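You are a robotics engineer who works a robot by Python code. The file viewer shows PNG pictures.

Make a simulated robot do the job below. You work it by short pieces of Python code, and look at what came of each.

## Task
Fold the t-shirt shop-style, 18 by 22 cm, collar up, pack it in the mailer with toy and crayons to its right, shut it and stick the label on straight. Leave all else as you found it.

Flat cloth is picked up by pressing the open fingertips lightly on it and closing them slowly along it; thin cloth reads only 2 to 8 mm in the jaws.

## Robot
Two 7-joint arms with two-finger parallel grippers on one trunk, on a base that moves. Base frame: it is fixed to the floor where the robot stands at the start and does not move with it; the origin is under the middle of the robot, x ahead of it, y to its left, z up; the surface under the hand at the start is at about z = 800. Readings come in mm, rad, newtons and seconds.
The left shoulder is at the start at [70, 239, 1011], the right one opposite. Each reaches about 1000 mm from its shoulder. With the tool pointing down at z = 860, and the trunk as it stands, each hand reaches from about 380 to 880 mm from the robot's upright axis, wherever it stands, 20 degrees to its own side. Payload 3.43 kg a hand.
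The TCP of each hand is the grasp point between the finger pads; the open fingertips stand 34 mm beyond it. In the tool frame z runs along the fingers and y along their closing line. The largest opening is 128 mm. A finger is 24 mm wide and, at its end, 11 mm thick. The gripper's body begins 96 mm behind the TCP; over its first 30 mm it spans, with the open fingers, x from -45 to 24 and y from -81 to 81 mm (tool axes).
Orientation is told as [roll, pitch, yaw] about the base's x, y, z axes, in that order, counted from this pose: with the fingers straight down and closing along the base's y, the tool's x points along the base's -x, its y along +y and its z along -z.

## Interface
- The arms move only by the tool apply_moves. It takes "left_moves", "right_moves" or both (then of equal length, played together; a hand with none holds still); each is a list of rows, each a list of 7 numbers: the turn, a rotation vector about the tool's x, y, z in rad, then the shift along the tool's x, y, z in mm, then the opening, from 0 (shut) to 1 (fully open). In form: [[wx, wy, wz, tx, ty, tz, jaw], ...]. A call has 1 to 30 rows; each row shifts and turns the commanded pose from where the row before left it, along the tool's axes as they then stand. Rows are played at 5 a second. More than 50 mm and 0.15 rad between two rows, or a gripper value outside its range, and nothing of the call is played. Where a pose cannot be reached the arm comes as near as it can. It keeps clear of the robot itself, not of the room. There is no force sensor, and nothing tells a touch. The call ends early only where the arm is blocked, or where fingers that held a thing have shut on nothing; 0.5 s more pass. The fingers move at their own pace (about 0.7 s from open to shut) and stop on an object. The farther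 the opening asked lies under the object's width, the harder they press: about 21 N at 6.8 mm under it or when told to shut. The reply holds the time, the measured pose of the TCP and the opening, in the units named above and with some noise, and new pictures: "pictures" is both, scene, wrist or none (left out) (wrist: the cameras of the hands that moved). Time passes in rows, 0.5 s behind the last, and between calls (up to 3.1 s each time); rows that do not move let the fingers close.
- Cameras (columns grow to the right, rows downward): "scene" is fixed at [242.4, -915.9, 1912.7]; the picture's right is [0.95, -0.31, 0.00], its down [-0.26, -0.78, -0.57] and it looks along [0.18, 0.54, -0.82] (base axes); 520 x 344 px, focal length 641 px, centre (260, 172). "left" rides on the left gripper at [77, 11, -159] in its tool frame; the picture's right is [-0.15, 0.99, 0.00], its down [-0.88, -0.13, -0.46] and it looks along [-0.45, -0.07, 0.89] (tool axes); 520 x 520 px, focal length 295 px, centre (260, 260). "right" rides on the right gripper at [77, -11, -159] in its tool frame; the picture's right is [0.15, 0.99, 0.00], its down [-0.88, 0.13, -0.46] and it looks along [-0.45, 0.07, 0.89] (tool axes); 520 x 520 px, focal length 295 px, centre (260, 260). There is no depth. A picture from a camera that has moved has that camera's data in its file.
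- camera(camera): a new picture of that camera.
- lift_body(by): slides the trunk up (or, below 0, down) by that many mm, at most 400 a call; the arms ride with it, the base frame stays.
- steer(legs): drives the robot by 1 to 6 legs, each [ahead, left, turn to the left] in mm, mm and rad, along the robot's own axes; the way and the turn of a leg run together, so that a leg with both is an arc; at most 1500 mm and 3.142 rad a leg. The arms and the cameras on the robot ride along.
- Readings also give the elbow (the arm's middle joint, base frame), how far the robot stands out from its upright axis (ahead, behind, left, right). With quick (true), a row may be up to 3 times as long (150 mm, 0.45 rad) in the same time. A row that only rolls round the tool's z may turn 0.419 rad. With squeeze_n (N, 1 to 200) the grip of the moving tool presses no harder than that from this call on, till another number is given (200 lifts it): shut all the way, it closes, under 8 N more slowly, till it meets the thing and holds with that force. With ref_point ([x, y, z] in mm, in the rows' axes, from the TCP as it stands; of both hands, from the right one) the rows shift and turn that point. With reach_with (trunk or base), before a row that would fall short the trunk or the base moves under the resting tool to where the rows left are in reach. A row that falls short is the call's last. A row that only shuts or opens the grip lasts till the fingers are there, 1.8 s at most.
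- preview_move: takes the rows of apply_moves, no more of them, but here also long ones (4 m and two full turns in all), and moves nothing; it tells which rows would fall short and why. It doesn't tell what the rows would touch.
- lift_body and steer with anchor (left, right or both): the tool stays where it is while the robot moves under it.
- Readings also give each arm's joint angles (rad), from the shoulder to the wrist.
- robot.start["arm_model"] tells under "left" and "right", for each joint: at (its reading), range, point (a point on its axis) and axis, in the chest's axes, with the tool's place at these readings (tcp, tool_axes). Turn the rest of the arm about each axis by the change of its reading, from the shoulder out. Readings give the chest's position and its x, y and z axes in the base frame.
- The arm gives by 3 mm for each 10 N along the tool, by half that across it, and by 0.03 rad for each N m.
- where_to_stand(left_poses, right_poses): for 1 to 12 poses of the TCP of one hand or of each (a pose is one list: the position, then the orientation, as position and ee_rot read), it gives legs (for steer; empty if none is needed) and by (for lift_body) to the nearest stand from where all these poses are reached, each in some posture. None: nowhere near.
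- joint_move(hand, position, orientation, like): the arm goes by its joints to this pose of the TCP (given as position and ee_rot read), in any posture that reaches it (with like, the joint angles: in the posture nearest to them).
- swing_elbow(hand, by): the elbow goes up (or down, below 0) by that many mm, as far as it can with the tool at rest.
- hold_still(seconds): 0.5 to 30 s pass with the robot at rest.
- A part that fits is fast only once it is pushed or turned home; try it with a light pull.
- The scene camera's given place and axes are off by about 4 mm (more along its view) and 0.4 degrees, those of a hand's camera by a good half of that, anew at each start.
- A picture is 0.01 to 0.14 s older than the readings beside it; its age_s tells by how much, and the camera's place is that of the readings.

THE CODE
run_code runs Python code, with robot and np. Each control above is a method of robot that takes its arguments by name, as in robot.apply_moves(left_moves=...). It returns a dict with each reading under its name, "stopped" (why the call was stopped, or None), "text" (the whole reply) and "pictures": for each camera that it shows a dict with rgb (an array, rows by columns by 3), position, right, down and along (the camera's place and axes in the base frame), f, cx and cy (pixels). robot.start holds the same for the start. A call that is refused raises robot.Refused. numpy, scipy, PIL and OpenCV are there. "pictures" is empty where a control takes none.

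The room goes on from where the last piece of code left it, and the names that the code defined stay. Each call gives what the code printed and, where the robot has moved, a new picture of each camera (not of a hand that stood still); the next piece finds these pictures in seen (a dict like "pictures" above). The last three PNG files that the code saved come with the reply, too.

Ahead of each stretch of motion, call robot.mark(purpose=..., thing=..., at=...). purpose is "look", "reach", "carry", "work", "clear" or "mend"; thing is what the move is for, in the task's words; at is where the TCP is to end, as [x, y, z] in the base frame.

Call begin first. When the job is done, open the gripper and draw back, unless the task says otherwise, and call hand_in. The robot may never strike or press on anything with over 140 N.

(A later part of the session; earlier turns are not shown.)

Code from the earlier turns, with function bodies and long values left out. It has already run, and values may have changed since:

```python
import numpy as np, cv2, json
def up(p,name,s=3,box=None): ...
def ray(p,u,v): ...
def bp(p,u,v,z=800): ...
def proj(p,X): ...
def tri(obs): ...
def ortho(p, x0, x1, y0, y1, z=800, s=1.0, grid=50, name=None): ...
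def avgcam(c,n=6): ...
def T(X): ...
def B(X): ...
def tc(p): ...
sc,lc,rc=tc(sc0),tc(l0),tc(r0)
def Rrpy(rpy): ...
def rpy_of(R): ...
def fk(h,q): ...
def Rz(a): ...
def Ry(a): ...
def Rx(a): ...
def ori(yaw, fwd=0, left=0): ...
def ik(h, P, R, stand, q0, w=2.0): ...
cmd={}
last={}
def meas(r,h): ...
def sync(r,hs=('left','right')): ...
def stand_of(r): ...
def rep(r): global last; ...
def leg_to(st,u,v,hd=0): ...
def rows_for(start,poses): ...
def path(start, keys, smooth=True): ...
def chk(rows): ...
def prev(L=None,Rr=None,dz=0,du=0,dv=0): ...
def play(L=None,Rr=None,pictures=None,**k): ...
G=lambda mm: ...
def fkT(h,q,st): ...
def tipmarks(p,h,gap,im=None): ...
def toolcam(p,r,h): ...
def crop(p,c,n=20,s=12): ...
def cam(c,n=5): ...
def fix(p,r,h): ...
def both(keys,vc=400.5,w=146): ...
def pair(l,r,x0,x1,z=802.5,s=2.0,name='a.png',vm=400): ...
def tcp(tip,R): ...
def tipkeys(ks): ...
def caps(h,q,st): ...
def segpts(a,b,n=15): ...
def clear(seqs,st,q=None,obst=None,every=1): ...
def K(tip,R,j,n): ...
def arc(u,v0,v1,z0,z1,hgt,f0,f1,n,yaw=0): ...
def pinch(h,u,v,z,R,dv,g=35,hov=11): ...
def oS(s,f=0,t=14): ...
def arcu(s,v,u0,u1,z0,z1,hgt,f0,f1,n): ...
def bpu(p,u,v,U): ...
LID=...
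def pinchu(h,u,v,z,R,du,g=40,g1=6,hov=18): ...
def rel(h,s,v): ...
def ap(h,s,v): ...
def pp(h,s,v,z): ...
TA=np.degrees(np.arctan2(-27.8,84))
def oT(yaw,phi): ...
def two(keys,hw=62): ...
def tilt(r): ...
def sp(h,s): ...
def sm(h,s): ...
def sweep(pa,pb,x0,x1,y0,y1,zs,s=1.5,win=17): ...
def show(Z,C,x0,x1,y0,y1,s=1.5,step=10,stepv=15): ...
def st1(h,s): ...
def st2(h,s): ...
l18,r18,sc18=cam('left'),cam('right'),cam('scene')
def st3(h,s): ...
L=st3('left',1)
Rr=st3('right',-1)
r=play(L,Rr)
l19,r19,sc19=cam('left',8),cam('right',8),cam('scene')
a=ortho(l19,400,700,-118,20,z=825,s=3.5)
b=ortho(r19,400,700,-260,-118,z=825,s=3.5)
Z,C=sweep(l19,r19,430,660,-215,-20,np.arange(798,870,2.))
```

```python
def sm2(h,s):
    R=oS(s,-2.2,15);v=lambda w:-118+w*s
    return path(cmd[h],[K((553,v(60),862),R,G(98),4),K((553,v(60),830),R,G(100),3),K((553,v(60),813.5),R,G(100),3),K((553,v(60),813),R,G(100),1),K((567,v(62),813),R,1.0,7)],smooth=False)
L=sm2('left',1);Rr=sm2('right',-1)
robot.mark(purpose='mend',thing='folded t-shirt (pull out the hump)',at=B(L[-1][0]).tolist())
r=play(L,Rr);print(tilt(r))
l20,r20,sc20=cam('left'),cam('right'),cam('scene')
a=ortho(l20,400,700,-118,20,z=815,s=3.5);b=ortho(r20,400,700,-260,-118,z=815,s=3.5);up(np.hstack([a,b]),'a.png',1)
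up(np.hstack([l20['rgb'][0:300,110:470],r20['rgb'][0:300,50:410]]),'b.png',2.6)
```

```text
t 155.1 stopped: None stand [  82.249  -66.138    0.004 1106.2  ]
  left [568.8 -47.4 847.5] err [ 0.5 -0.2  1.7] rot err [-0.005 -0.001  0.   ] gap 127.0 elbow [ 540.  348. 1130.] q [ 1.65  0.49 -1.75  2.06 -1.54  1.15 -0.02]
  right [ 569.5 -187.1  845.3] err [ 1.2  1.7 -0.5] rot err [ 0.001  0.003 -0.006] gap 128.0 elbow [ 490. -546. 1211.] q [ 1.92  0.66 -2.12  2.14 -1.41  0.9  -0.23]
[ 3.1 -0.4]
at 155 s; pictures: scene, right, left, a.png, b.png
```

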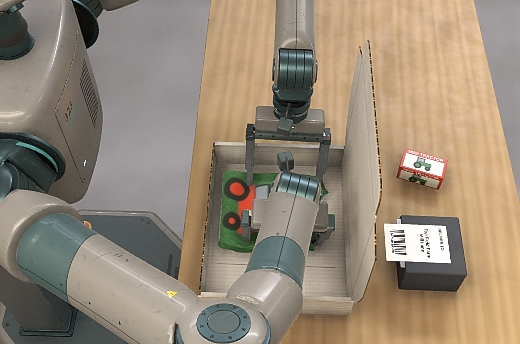

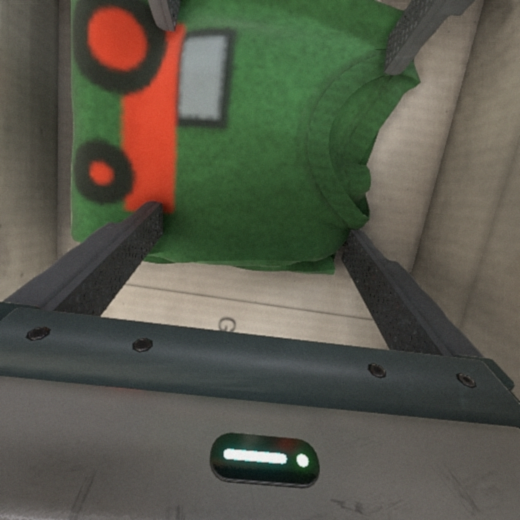

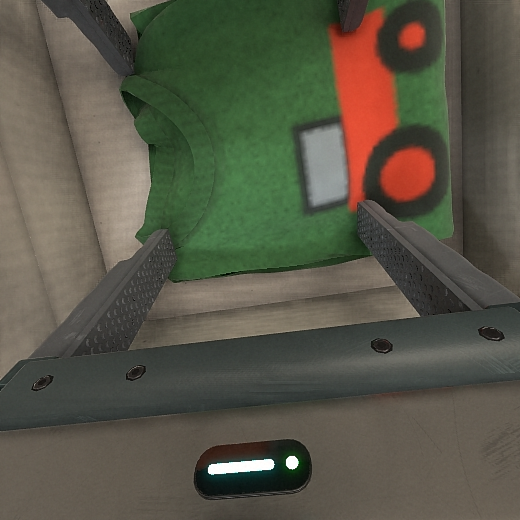

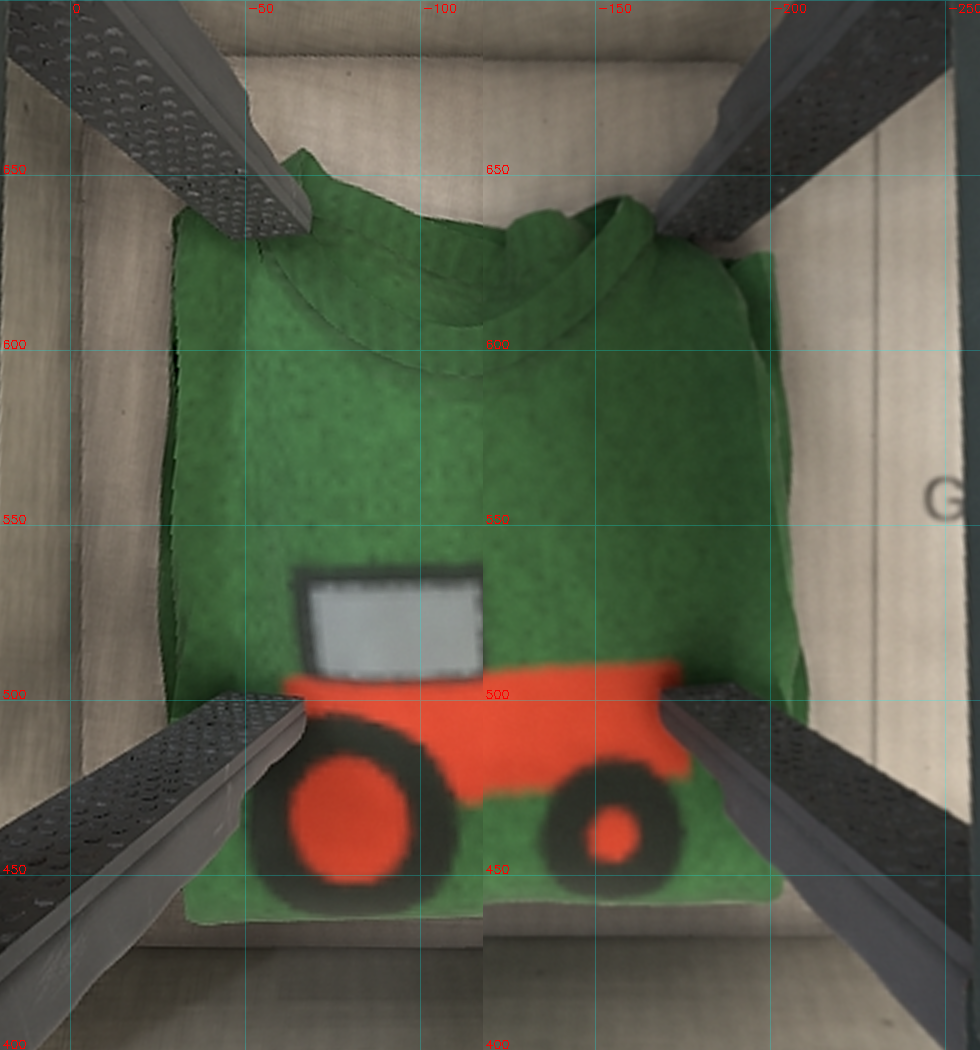

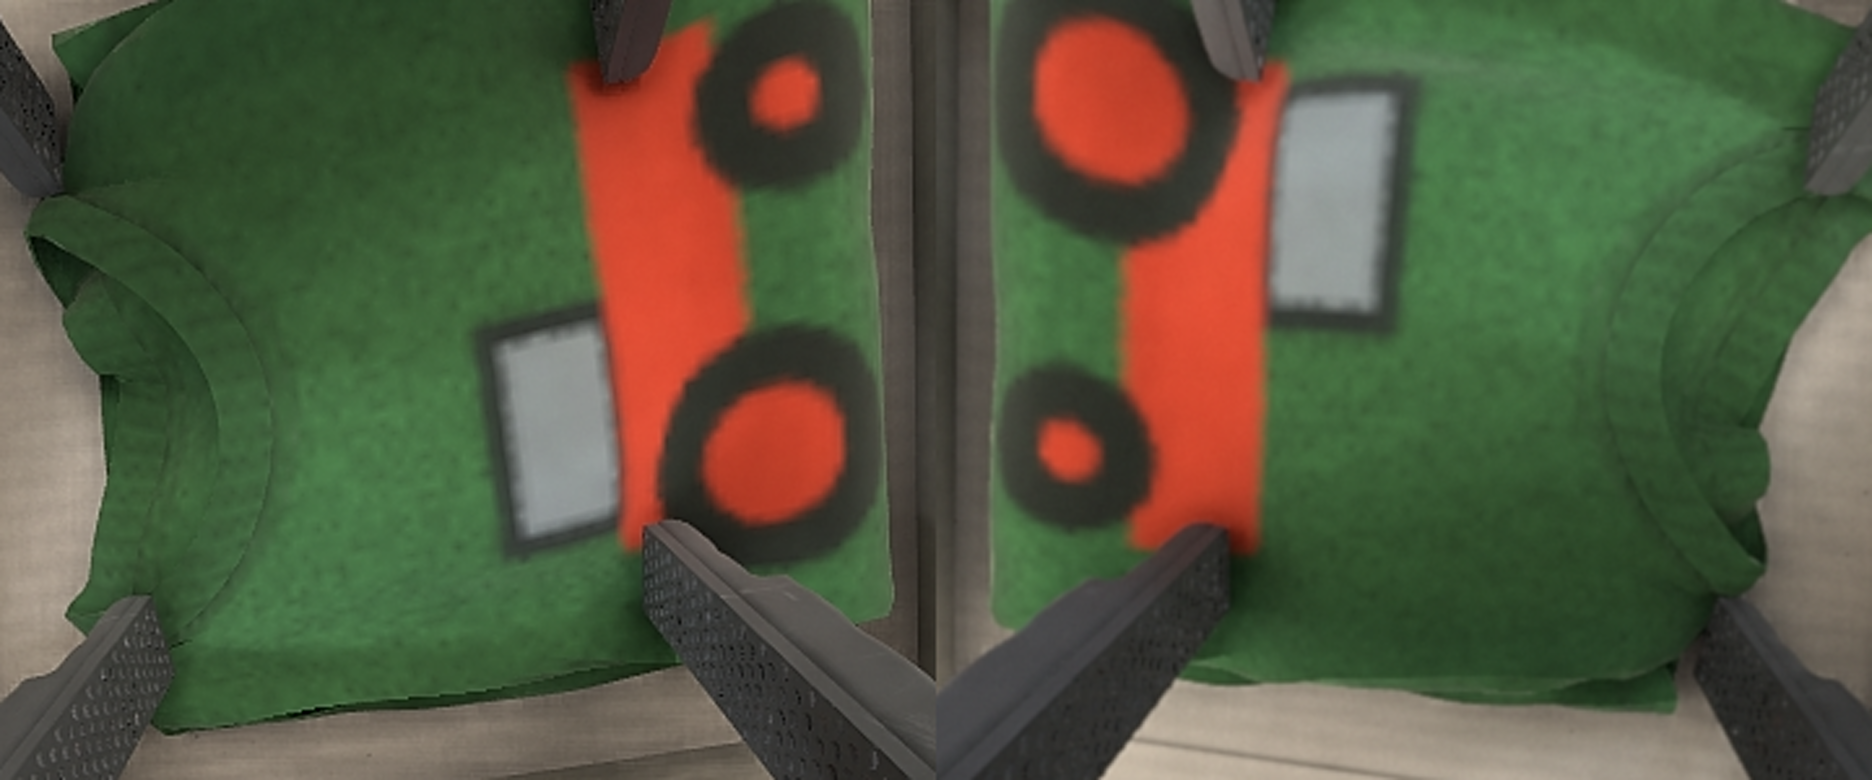

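```python
R=oS(-1,-2.2,15);v=lambda w:-118-w
Rr=path(cmd['right'],[K((567,v(62),856),R,1.0,3),K((545,v(57),856),R,G(88),3),K((545,v(56),832),R,G(88),2),K((547,v(56),812),R,G(92),3),K((547,v(56),811.5),R,G(92),1),K((565,v(61),811.5),R,1.0,8)],smooth=False)
robot.mark(purpose='mend',thing='folded t-shirt (pull out the right shoulder)',at=B(Rr[-1][0]).tolist())
r=play(None,Rr);print(tilt(r))
l20,r20,sc20=cam('left'),cam('right'),cam('scene')
a=ortho(l20,400,700,-118,20,z=815,s=3.5);b=ortho(r20,400,700,-260,-118,z=815,s=3.5);up(np.hstack([a,b]),'a.png',1)
up(np.hstack([l20['rgb'][0:300,110:470],r20['rgb'][0:300,50:440]]),'b.png',2.6)
```

```text
t 159.6 stopped: None stand [  81.454  -66.001    0.004 1106.4  ]
  left [569.3 -47.3 847.6] err [ 1.  -0.1  1.8] rot err [-0.005 -0.003  0.003] gap 127.0 elbow [ 540.  348. 1130.] q [ 1.64  0.48 -1.75  2.06 -1.54  1.14 -0.02]
  right [ 566.5 -184.7  846.8] err [0.2 3.1 2.5] rot err [ 0.007 -0.005  0.004] gap 126.1 elbow [ 489. -546. 1211.] q [ 1.92  0.66 -2.12  2.15 -1.42  0.89 -0.22]
[ 2.3 -0.2]
at 160 s; pictures: scene, right, a.png, b.png
```

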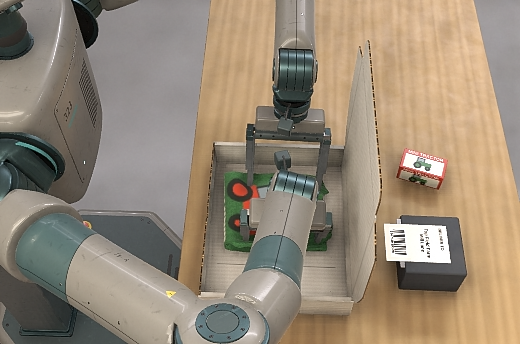

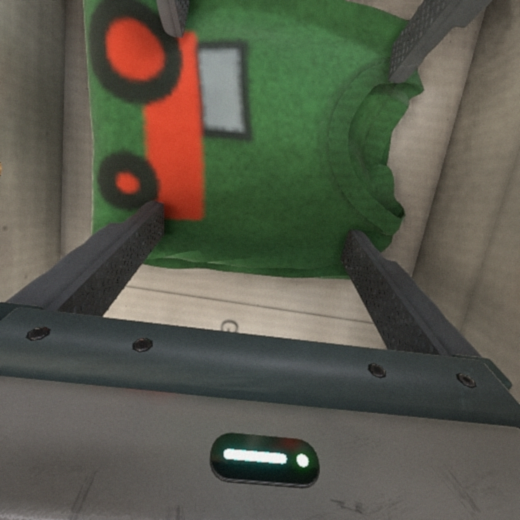

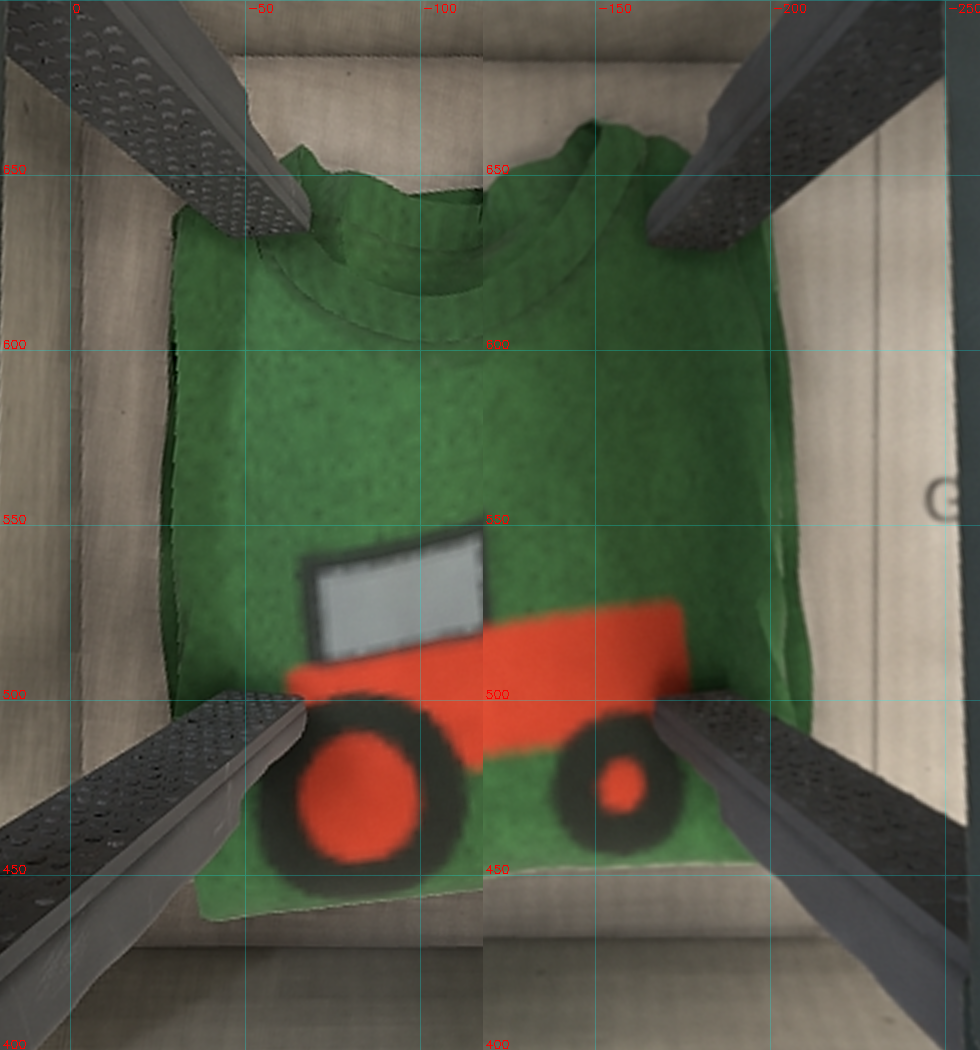

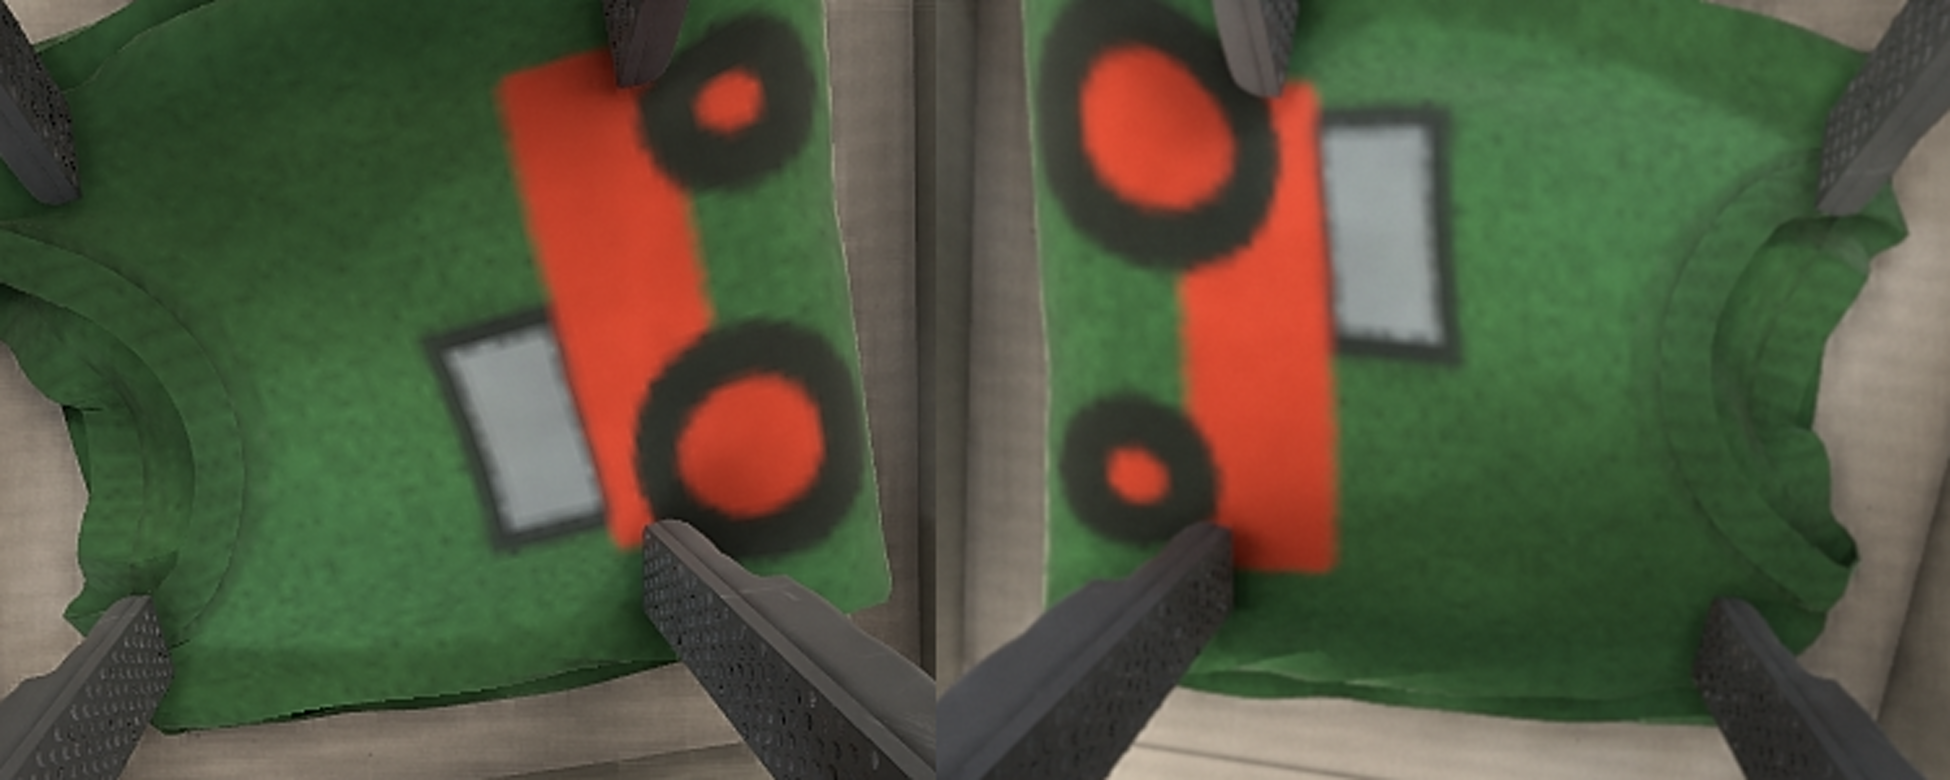

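```python
RL,RR=oS(1,-2.2,15),oS(-1,-2.2,15)
L=path(cmd['left'],[K((577,-54,813),RL,1.0,3),K((577,-54,830),RL,1.0,3),K((570,-54,895),oS(1,0,15),1.0,4)],smooth=False)
Rr=path(cmd['right'],[K((565,-179,811.5),RR,1.0,3),K((565,-179,830),RR,1.0,3),K((565,-182,895),oS(-1,0,15),1.0,4)],smooth=False)
robot.mark(purpose='clear',thing='folded t-shirt',at=B(L[-1][0]).tolist())
r=play(L,Rr);print(tilt(r))
l21,r21,sc21=cam('left',8),cam('right',8),cam('scene')
a=ortho(l21,400,700,-118,20,z=822,s=3.5);b=ortho(r21,400,700,-260,-118,z=822,s=3.5);up(np.hstack([a,b]),'a.png',1)
up(np.hstack([l21['rgb'][0:280,130:450],r21['rgb'][0:280,70:390]]),'b.png',3)
Z,C=sweep(l21,r21,430,680,-215,-20,np.arange(798,870,2.));show(Z,C,430,680,-215,-20)
```

```text
t 162.3 stopped: None stand [  83.359  -66.268    0.004 1106.3  ]
  left [571.5 -45.2 927.4] err [ 1.5 -0.  -0.4] rot err [-0.002  0.005  0.003] gap 127.7 elbow [ 531.  352. 1182.] q [ 1.77  0.5  -1.67  2.08 -1.41  1.22 -0.01]
  right [ 567.  -188.8  927. ] err [ 2.   2.  -0.8] rot err [0.    0.003 0.003] gap 128.0 elbow [ 464. -557. 1257.] q [ 2.06  0.7  -2.05  2.18 -1.27  1.   -0.25]
[ 4.2 -0.5]
u\v   -25  -40  -55  -70  -85 -100 -115 -130 -145 -160 -175 -190 -205
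 675    .    .   64    2   28   28    4   28   28   28   46    .    .
 665    .    4    6    4    6    2    2    6   10   28   68    .    .
 655    8   10   12    8   16   10    4   12   12   28   26   16   10
 645    8   14   16   16   14   10   10   16   24   26   28   68   14
 635   10   16   16   18   16   10   12   20   24   26   28   22   16
 625   10   18   18   20   20   14   18   24   26   28   28   22   18
 615    8   20   20   20   24   24   24   26   26   28   28   24   20
 605    8    .   22   22   26   26   26   26   26   26   28   26   20
 595    6   -2   22   24   28   30   30   26   26   26   28   26   18
 585    8   18   24   28   30   32   30   28   26   26   28   26   18
 575    8   16   26   32   34   34   30   28   26   26   28    .   16
 565    8    .   28   34   36   36   32   26   24   26   28   28   16
 555    6    .   30   38   58   56   30   26   24   28   28   30   20
 545    4    .   32   36   44   52   30   28   26   28   30   30   22
 535    4    .   30   34   34   34   30   30   66   28   28   32   24
 525    4    .    .   30   40   60   32   52   48   32   26    .   20
 515    4    .   28   30   34   34   40   34   44   28   28   28   20
 505    8    .   28   36    8   22   28   42   40   14   30    .   22
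 495    8    .   30   34   10   26   26   32   36   28   30    .   22
 485    .    .    .   32   26   30   32   34   36   30   34    .   24
 475    .    .    .   28   34   34   32   32   32   40   40    .   36
 465    .    .    .   24   42   38   68   68   22   32   68    .    .
 455    .    .   66   12   52   68   52   52   54   68   68    .    .
 445    .    .   56   -2   30   62   64   68   68   62   60   32    .
 435    .   20   46   64   62   64   52   56   60   20   18   18    .
at 162 s; pictures: scene, right, left, a.png, b.png
```

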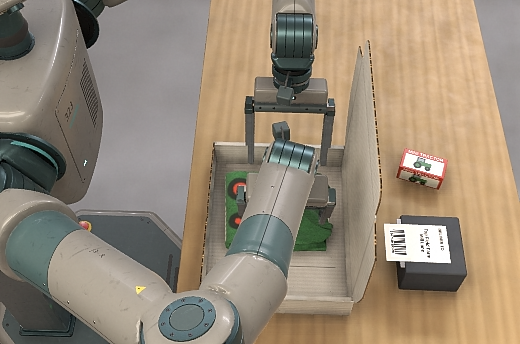

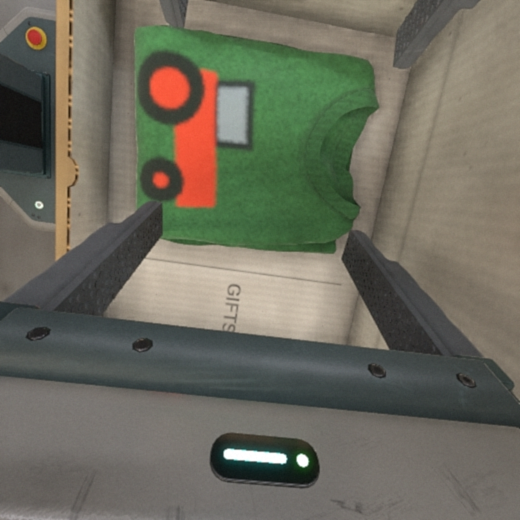

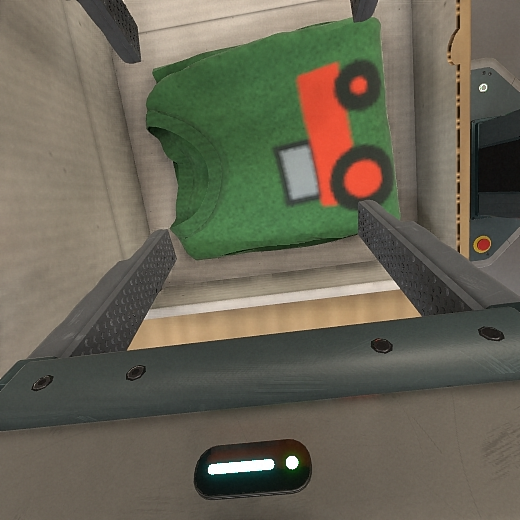

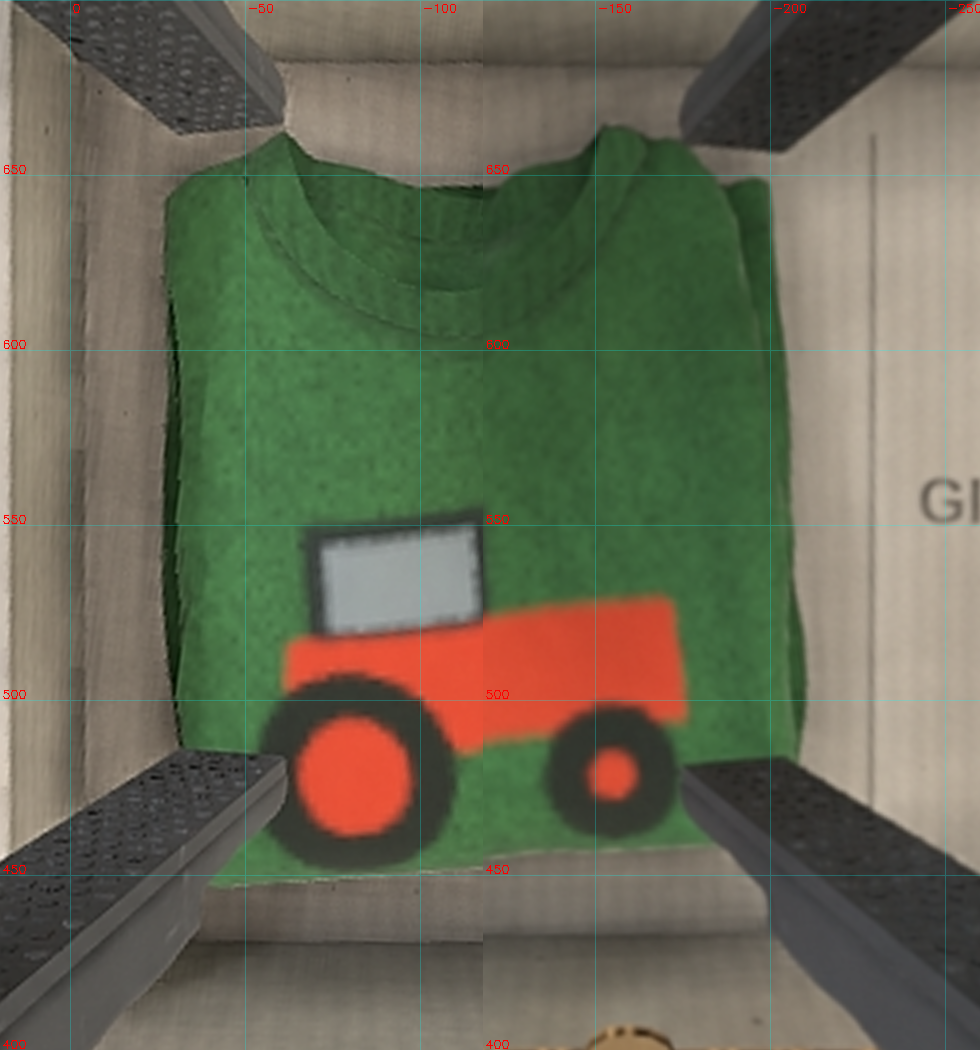

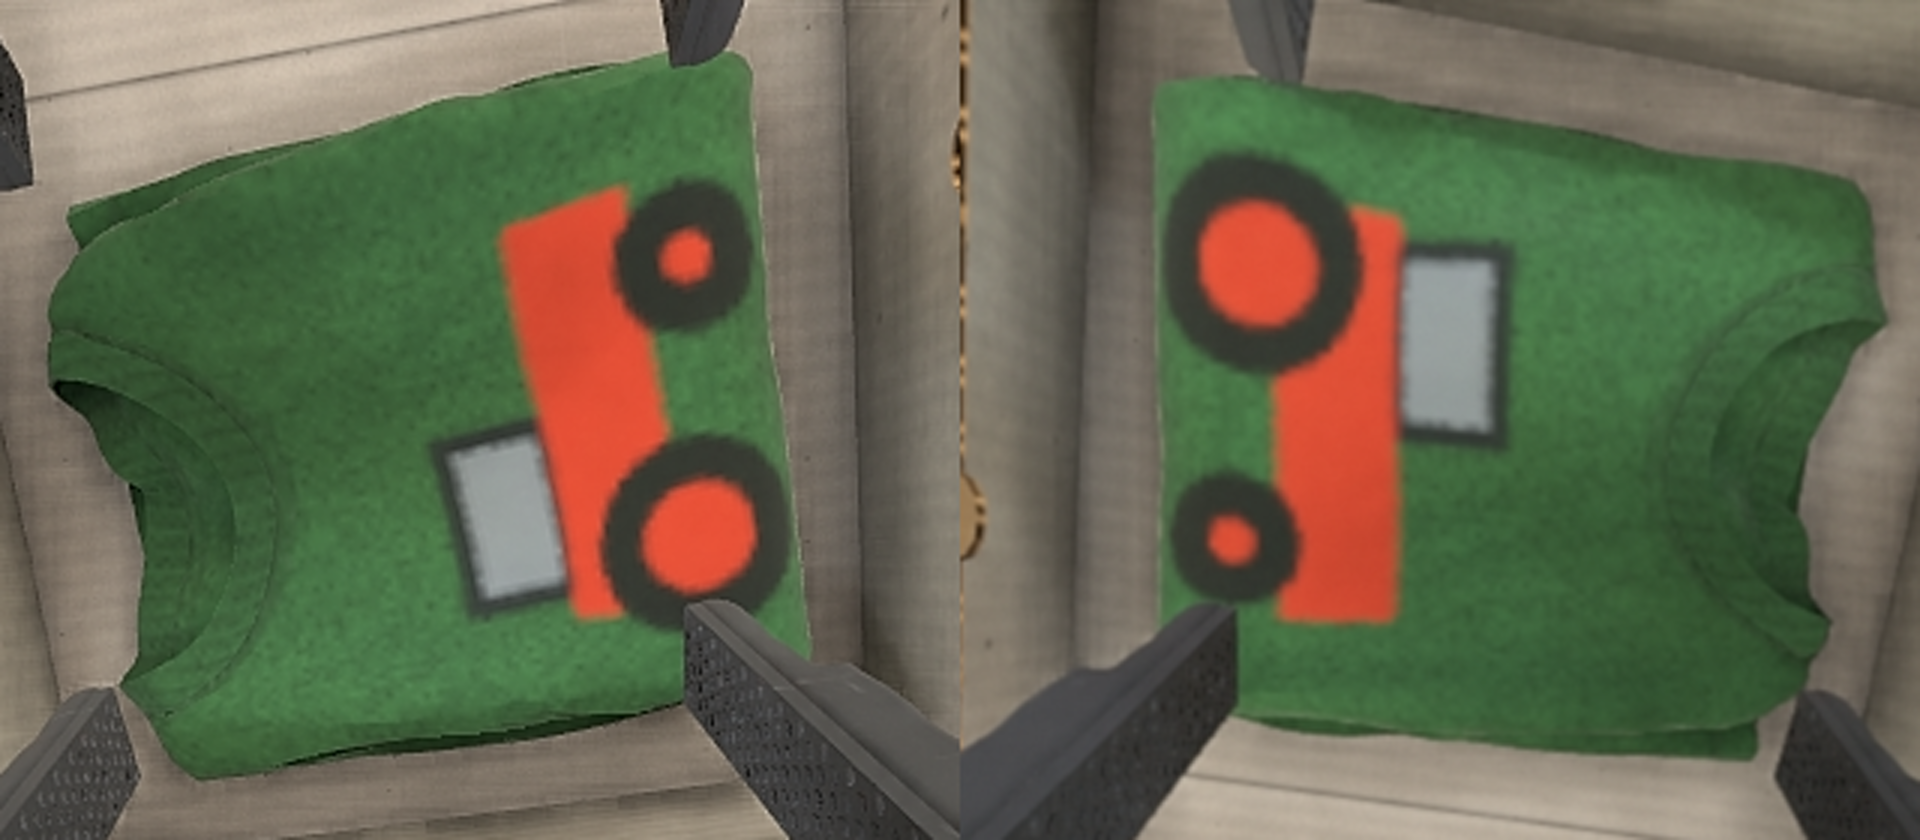

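```python
RT0=oT(TA,25)
L=path(cmd['left'],[K((570,110,925),oT(-3,20),G(120),6),K((720,160,915),oT(-10,25),None,5),K((850,70,895),RT0,None,5),K((853.5,-4,872),RT0,None,4)])
Rr=path(cmd['right'],[K((545,-215,930),oS(-1,0,5),G(100),5),K((500,-340,965),oS(-1,0,-50),G(100),12),(None,None,None,3)])
prev(L,Rr);q=clear({'left':L,'right':Rr},stand_of(last),every=2)
```

```text
{'left_moves': (20, (np.float64(40.8), np.float64(0.03))), 'right_moves': (20, (np.float64(12.1), np.float64(0.08)))} every row is in reach
0 arms 69.0 ('cam', 'cam') obst 27.0 ('left', 'body') ik [0. 0.] elb [ 515.  388. 1180.] [ 461. -556. 1265.]
2 arms 137.0 ('cam', 'cam') obst 36.0 ('left', 'body') ik [0. 0.] elb [ 473.  449. 1174.] [ 455. -552. 1283.]
4 arms 192.0 ('cam', 'cam') obst 52.0 ('right', 'body') ik [0. 0.] elb [ 436.  490. 1166.] [ 449. -548. 1297.]
6 arms 224.0 ('cam', 'cam') obst 61.0 ('right', 'body') ik [0. 0.] elb [ 414.  510. 1156.] [ 452. -523. 1321.]
8 arms 274.0 ('cam', 'cam') obst 71.0 ('right', 'body') ik [0. 0.] elb [ 429.  499. 1145.] [ 453. -501. 1340.]
10 arms 331.0 ('cam', 'cam') obst 80.0 ('right', 'body') ik [0. 0.] elb [ 464.  466. 1136.] [ 455. -478. 1356.]
12 arms 351.0 ('cam', 'fore') obst 89.0 ('right', 'body') ik [0. 0.] elb [ 512.  404. 1133.] [ 460. -452. 1367.]
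14 arms 321.0 ('upper', 'fore') obst 95.0 ('right', 'body') ik [0.1 0. ] elb [ 555.  315. 1128.] [ 469. -419. 1372.]
16 arms 271.0 ('upper', 'fore') obst 97.0 ('right', 'body') ik [0. 0.] elb [ 568.  270. 1123.] [ 482. -378. 1371.]
18 arms 253.0 ('upper', 'fore') obst 85.0 ('left', 'fore') ik [0. 0.] elb [ 573.  244. 1117.] [ 482. -378. 1371.]
19 arms 244.0 ('upper', 'fore') obst 70.0 ('left', 'fore') ik [0. 0.] elb [ 575.  230. 1113.] [ 482. -378. 1371.]
at 162 s; pictures: scene
```

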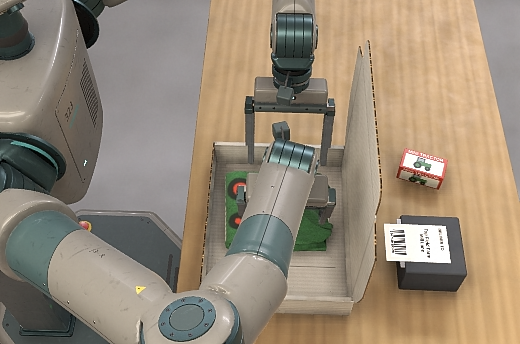

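```python
robot.mark(purpose='reach',thing='toy (left hand); right hand looks at the way to the crayons',at=B(L[-1][0]).tolist())
r=play(L,Rr);print(tilt(r))
l22,r22,sc22=cam('left'),cam('right'),cam('scene')
up(r22,'a.png',2.5);up(sc22,'b.png',3);up(l22,'c.png',2)
```

```text
t 167.2 stopped: None stand [  84.009  -65.713    0.004 1106.   ]
  left [860.    9.8 902.1] err [ 2.   0.2 -0.7] rot err [-0.001  0.003 -0.001] gap 119.7 elbow [ 573.  232. 1114.] q [ 1.59  0.21 -1.57  0.69 -1.14  1.52 -1.42]
  right [ 501.3 -312.1  986. ] err [ 1.3  1.9 -0.9] rot err [ 0.002 -0.001  0.004] gap 99.8 elbow [ 479. -376. 1374.] q [ 2.31  0.23 -2.3   2.28 -1.17  1.64  0.04]
[ 4.7 -0. ]
at 167 s; pictures: scene, right, left, a.png, b.png, c.png
```

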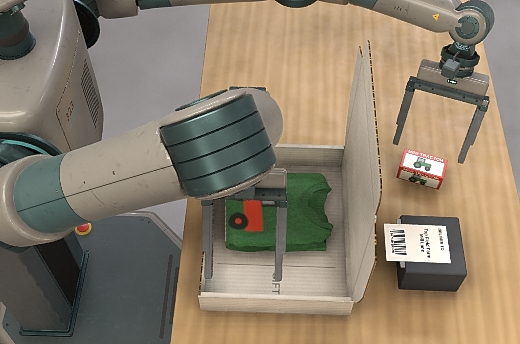

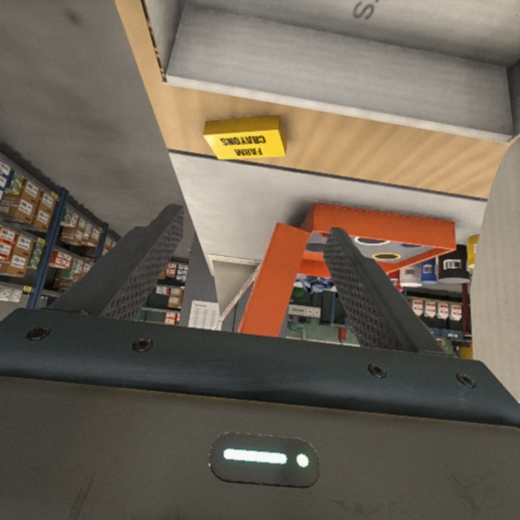

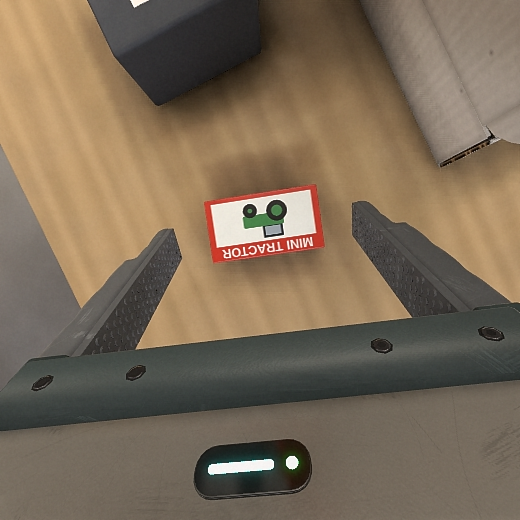

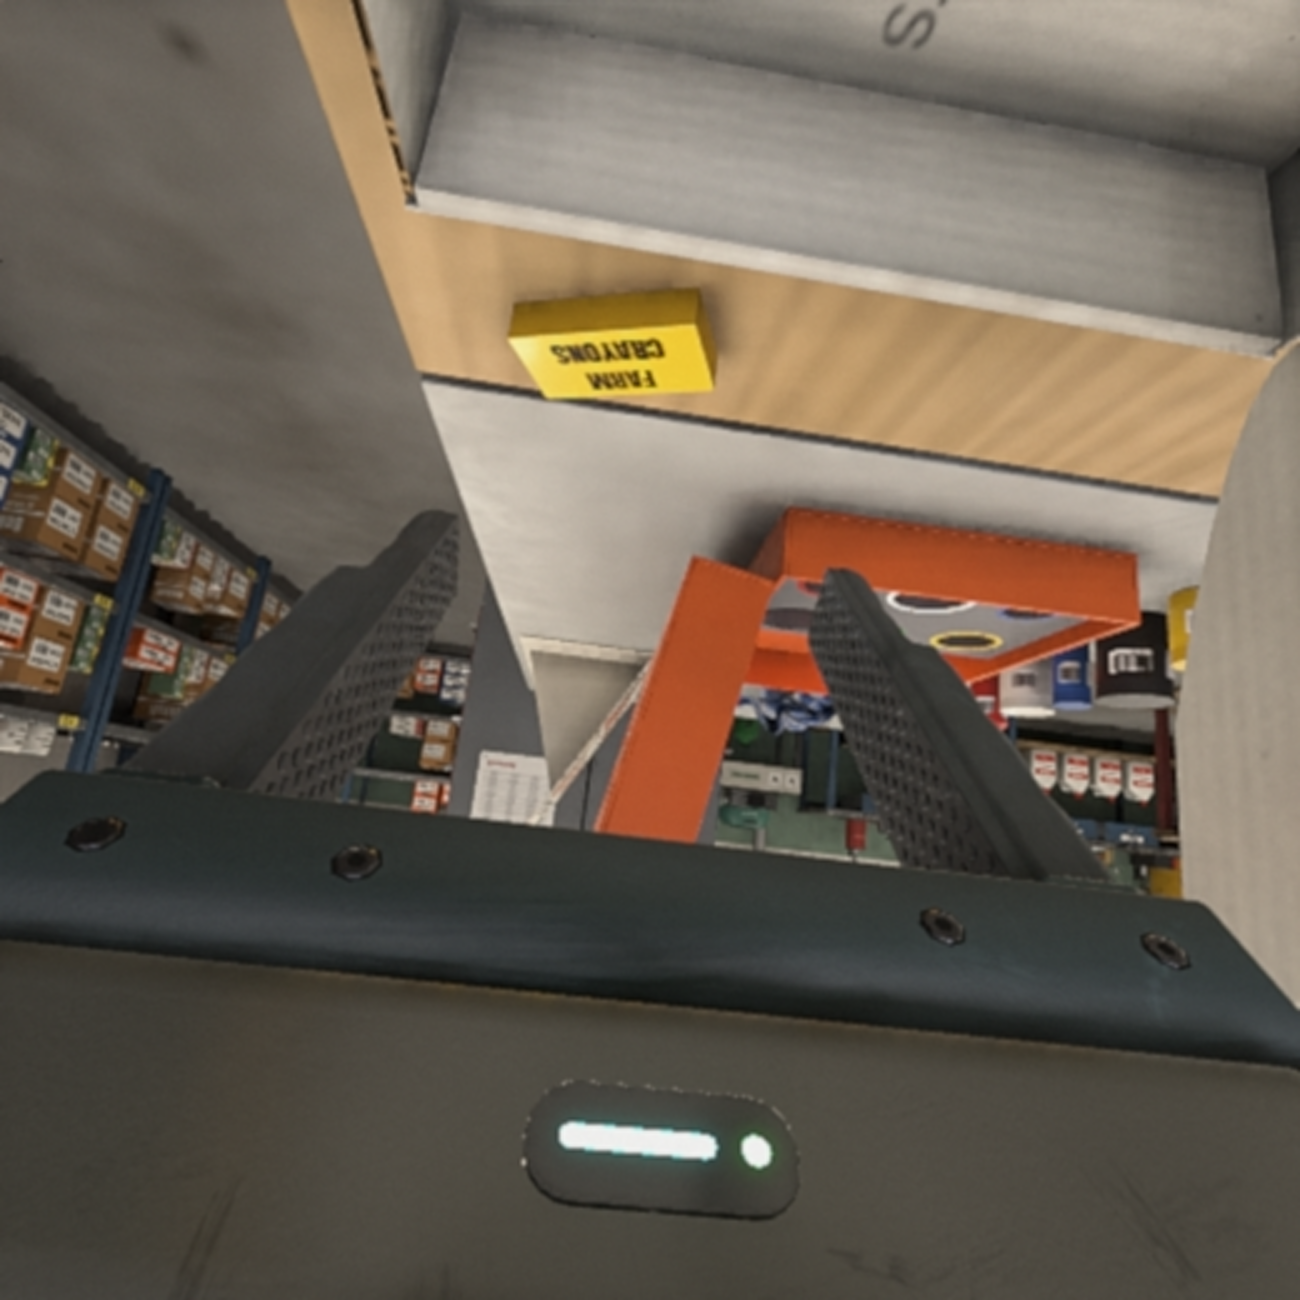

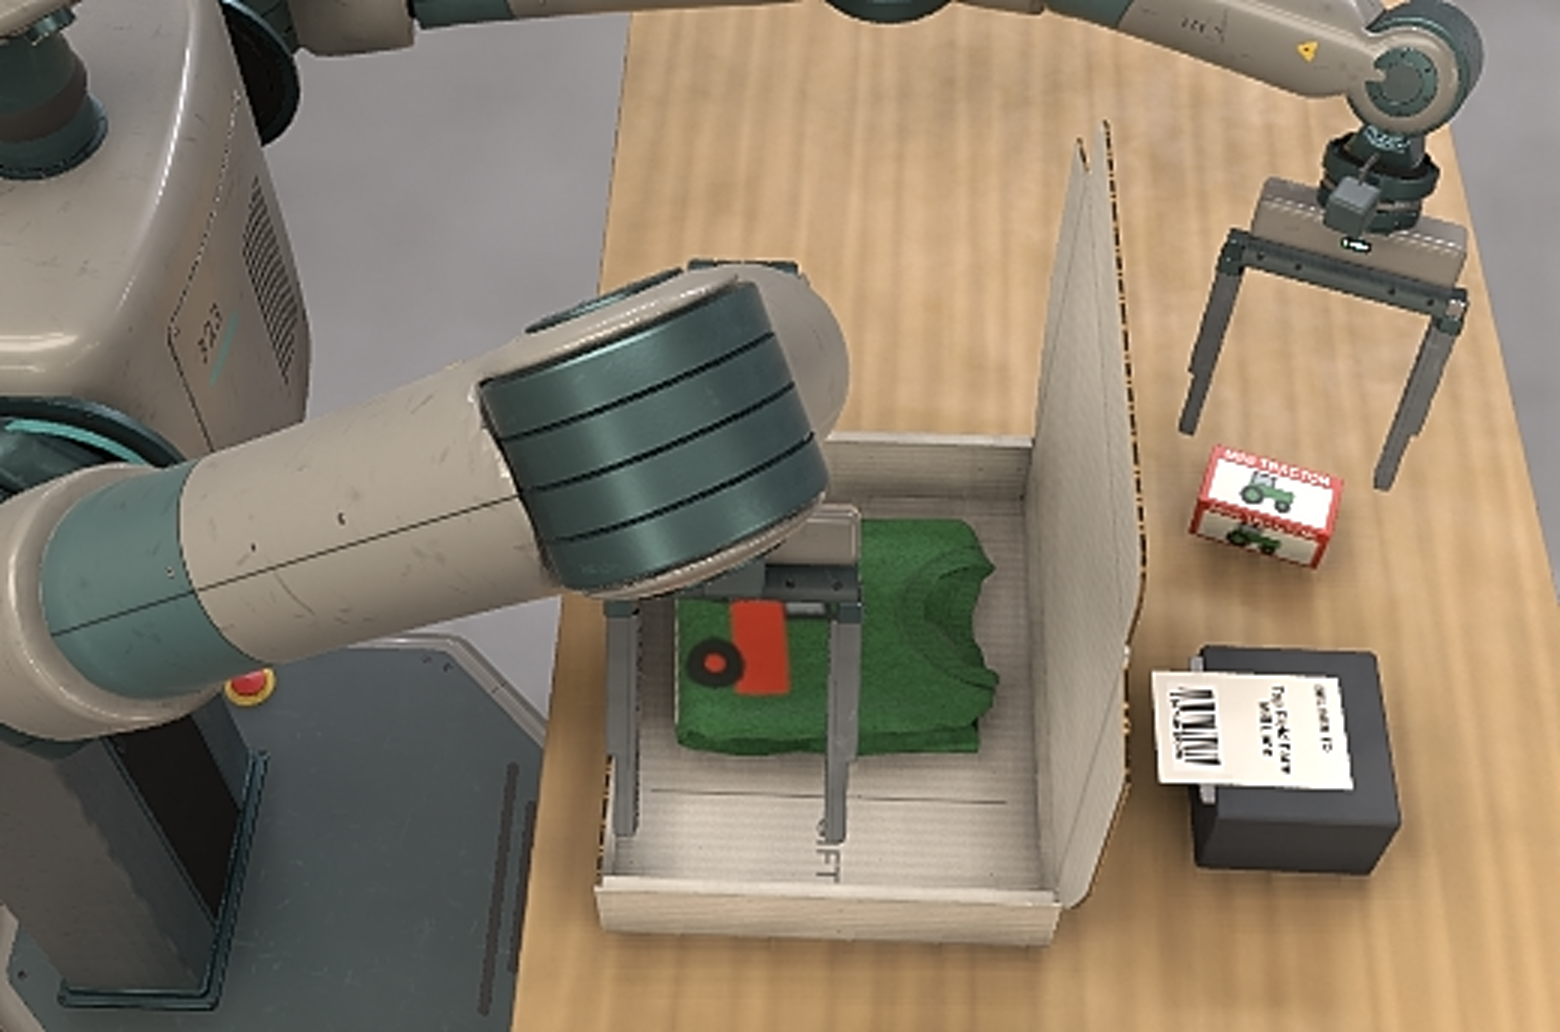

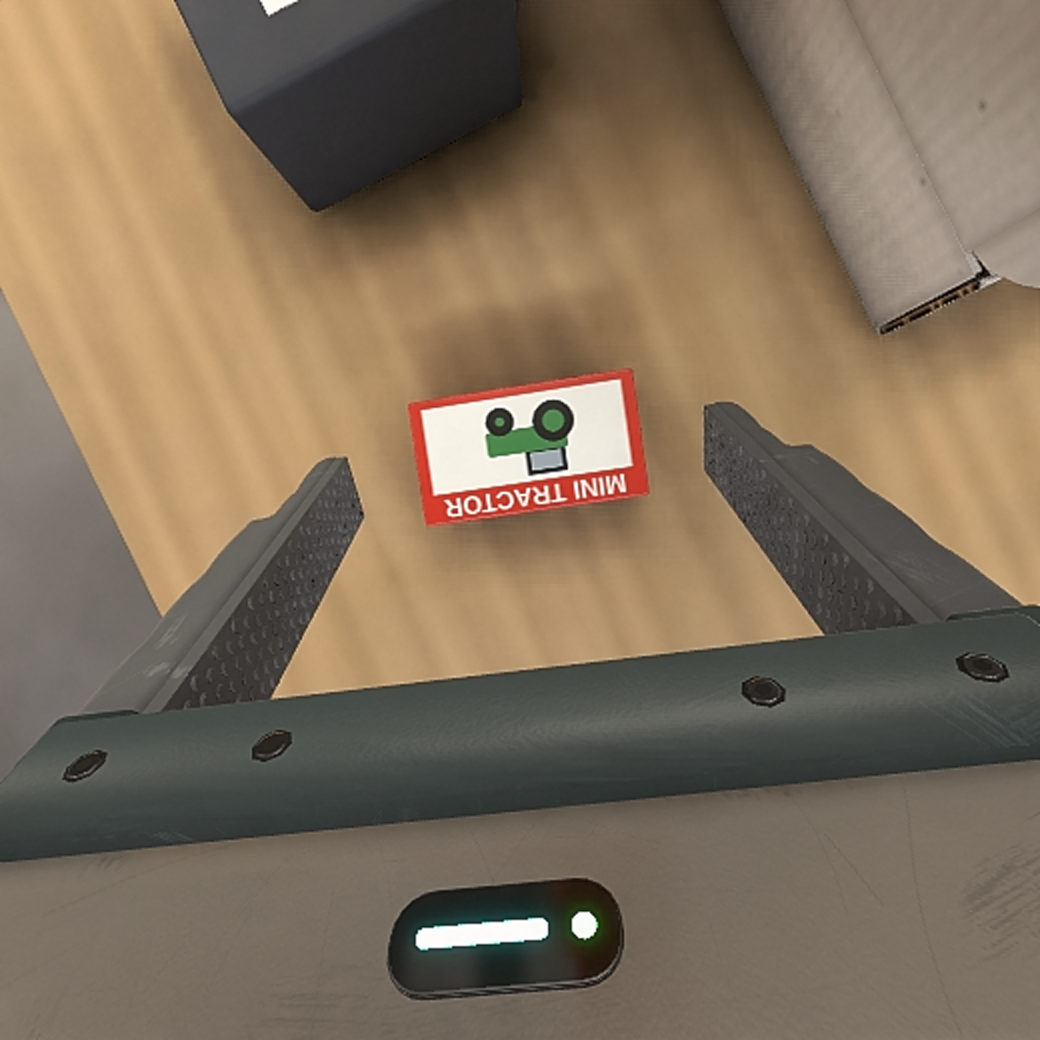

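```python
def bpv(p,u,v,V):
    o,d=ray(p,u,v);return o+d*(V-o[1])/d[1]
b0=bp(r22,790/2.5,510/2.5);print('orange base',b0,bp(r22,1135/2.5,555/2.5))
for pt in [(782,580),(695,557),(595,832),(697,843)]: print(pt,bpv(r22,pt[0]/2.5,pt[1]/2.5,b0[1]).round())
print('white thing',bp(r22,525/2.5,637/2.5),bp(r22,650/2.5,655/2.5))
cr=[tri([(r22,510/2.5,337/2.5),(rc,434/3,145/3)]),tri([(r22,698/2.5,322/2.5),(rc,445/3,495/3)]),tri([(r22,714/2.5,390/2.5),(rc,280/3,472/3)]),tri([(r22,547/2.5,398/2.5),(rc,241/3,115/3)])]
for c in cr: print(c)
ty=np.array([bp(l22,u/2,v/2,838) for u,v in [(409,403),(632,369),(650,492),(428,526)]]);print(ty,ty.mean(0),np.linalg.norm(ty[0]-ty[1]),np.linalg.norm(ty[1]-ty[2]),np.degrees(np.arctan2(*(ty[0]-ty[1]+ty[3]-ty[2])[[1,0]])))
print('printer corners',bp(l22,318/2,211/2),bp(l22,522/2,103/2),tri([(l22,228/2,108/2),(sc,1377/3,653/3)]),'label corner',tri([(l22,268/2,16/2),(sc,1338/3,678/3)]))
```

```text
orange base [ 616.267 -626.084  800.   ] [ 873.029 -617.551  800.   ]
(782, 580) [ 614. -626.  854.]
(695, 557) [ 551. -626.  846.]
(595, 832) [ 505. -626. 1039.]
(697, 843) [ 571. -626. 1038.]
white thing [  391.036 -1139.215   800.   ] [  565.781 -1150.318   800.   ]
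(array([ 432.011, -456.325,  813.313]), [array([0., 0.]), array([ 0. , -0.1])])
(array([ 517.755, -424.248,  813.539]), [array([0.3, 0.2]), array([ 0.2, -0.3])])
(array([ 534.199, -470.913,  815.417]), [array([0.6, 0.4]), array([ 0.6, -0.9])])
(array([ 448.963, -502.459,  814.965]), [array([0.7, 0.3]), array([ 0.7, -1.1])])
[[888.45  -50.363 838.   ]
 [801.336 -21.941 838.   ]
 [816.184  25.662 838.   ]
 [903.831  -1.541 838.   ]] [852.45  -12.046 838.   ] 91.63369448924924 49.8651527048234 -17.65599998642601
printer corners [ 893.162 -160.679  800.   ] [ 785.758 -159.587  800.   ] (array([ 894.084, -160.577,  875.171]), [array([ 0.5, -0. ]), array([ 0.2, -0. ])]) label corner (array([ 867.184, -180.014,  876.46 ]), [array([ 0.8, -0.1]), array([0.3, 0. ])])
at 167 s; pictures: none, as the robot has not moved
```

```python
OR=np.array([[a+(b-a)*t,v,z] for z,a,b in [(z,551-(z-846)*.24,614-(z-854)*.235) for z in np.linspace(850,1110,14)] for t in (0,.5,1) for v in np.linspace(-626,-900,14)]+[[u,v,858] for u in np.linspace(615,875,10) for v in (-622,-700)])
OB=np.vstack([LID,OR])
TA=-17.8;RT0=oT(TA,25);CY=20.4
L=path(cmd['left'],[K((849,-17,845),RT0,None,4),K((849,-17.7,810.5),RT0,None,4),(None,None,G(100),2),(None,None,G(80),3),(None,None,None,3)])
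Rr=path(cmd['right'],[K((490,-420,930),ori(-40,0,-22),G(85),8),K((483,-463,865),ori(CY),G(75),8)])
prev(L,Rr);q=clear({'left':L,'right':Rr},stand_of(last),obst=OB,every=2)
```

```text
{'left_moves': (16, (np.float64(11.4), np.float64(0.002))), 'right_moves': (16, (np.float64(13.9), np.float64(0.139)))} every row is in reach
0 arms 268.0 ('upper', 'fore') obst 68.0 ('left', 'fore') ik [0. 0.] elb [ 576.  231. 1108.] [ 474. -409. 1371.]
2 arms 316.0 ('upper', 'fore') obst 64.0 ('left', 'fore') ik [0. 0.] elb [ 576.  231. 1101.] [ 452. -475. 1362.]
4 arms 357.0 ('cam', 'body') obst 63.0 ('left', 'fore') ik [0. 0.] elb [ 576.  230. 1092.] [ 424. -538. 1343.]
6 arms 363.0 ('upper', 'upper') obst 62.0 ('left', 'fore') ik [0. 0.] elb [ 575.  228. 1080.] [ 392. -592. 1316.]
8 arms 363.0 ('upper', 'upper') obst 62.0 ('left', 'fore') ik [0. 0.] elb [ 575.  228. 1078.] [ 360. -633. 1286.]
10 arms 363.0 ('upper', 'upper') obst 62.0 ('left', 'fore') ik [0. 0.] elb [ 575.  228. 1078.] [ 326. -668. 1253.]
12 arms 363.0 ('upper', 'upper') obst 62.0 ('left', 'fore') ik [0. 0.] elb [ 575.  228. 1078.] [ 294. -693. 1218.]
14 arms 363.0 ('upper', 'upper') obst 62.0 ('left', 'fore') ik [0. 0.] elb [ 575.  228. 1078.] [ 268. -709. 1188.]
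15 arms 363.0 ('upper', 'upper') obst 62.0 ('left', 'fore') ik [0. 0.] elb [ 575.  228. 1078.] [ 259. -713. 1176.]
at 167 s; pictures: scene
```

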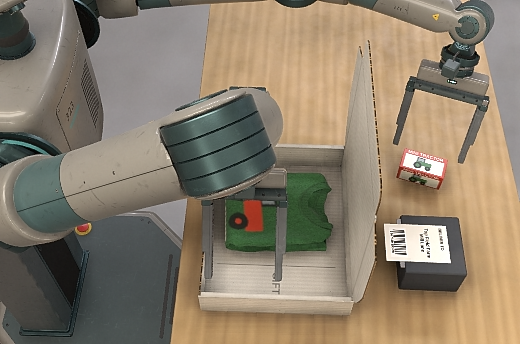

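```python
robot.mark(purpose='reach',thing='toy and crayons',at=B(L[-1][0]).tolist())
r=play(L,Rr);print(tilt(r))
r23=cam('right')
ortho(r23,400,600,-560,-360,z=814.5,s=4,name='a.png')
```

```text
t 171.7 stopped: None stand [  83.196  -67.284    0.004 1105.7  ]
  left [854.4  -4.1 840.4] err [ 1.  -0.1 -0.9] rot err [ 0.002  0.001 -0.002] gap 88.3 elbow [ 573.  229. 1079.] q [ 1.51  0.2  -1.58  0.72 -1.17  1.43 -1.41]
  right [ 484.3 -461.9  897. ] err [ 1.3  1.1 -2. ] rot err [ 0.003 -0.002 -0.001] gap 73.9 elbow [ 260. -716. 1160.] q [ 2.18  1.35 -2.17  2.35 -1.48  1.48 -2.54]
[ 4.  -1.4]
at 172 s; pictures: scene, right, left, a.png
```

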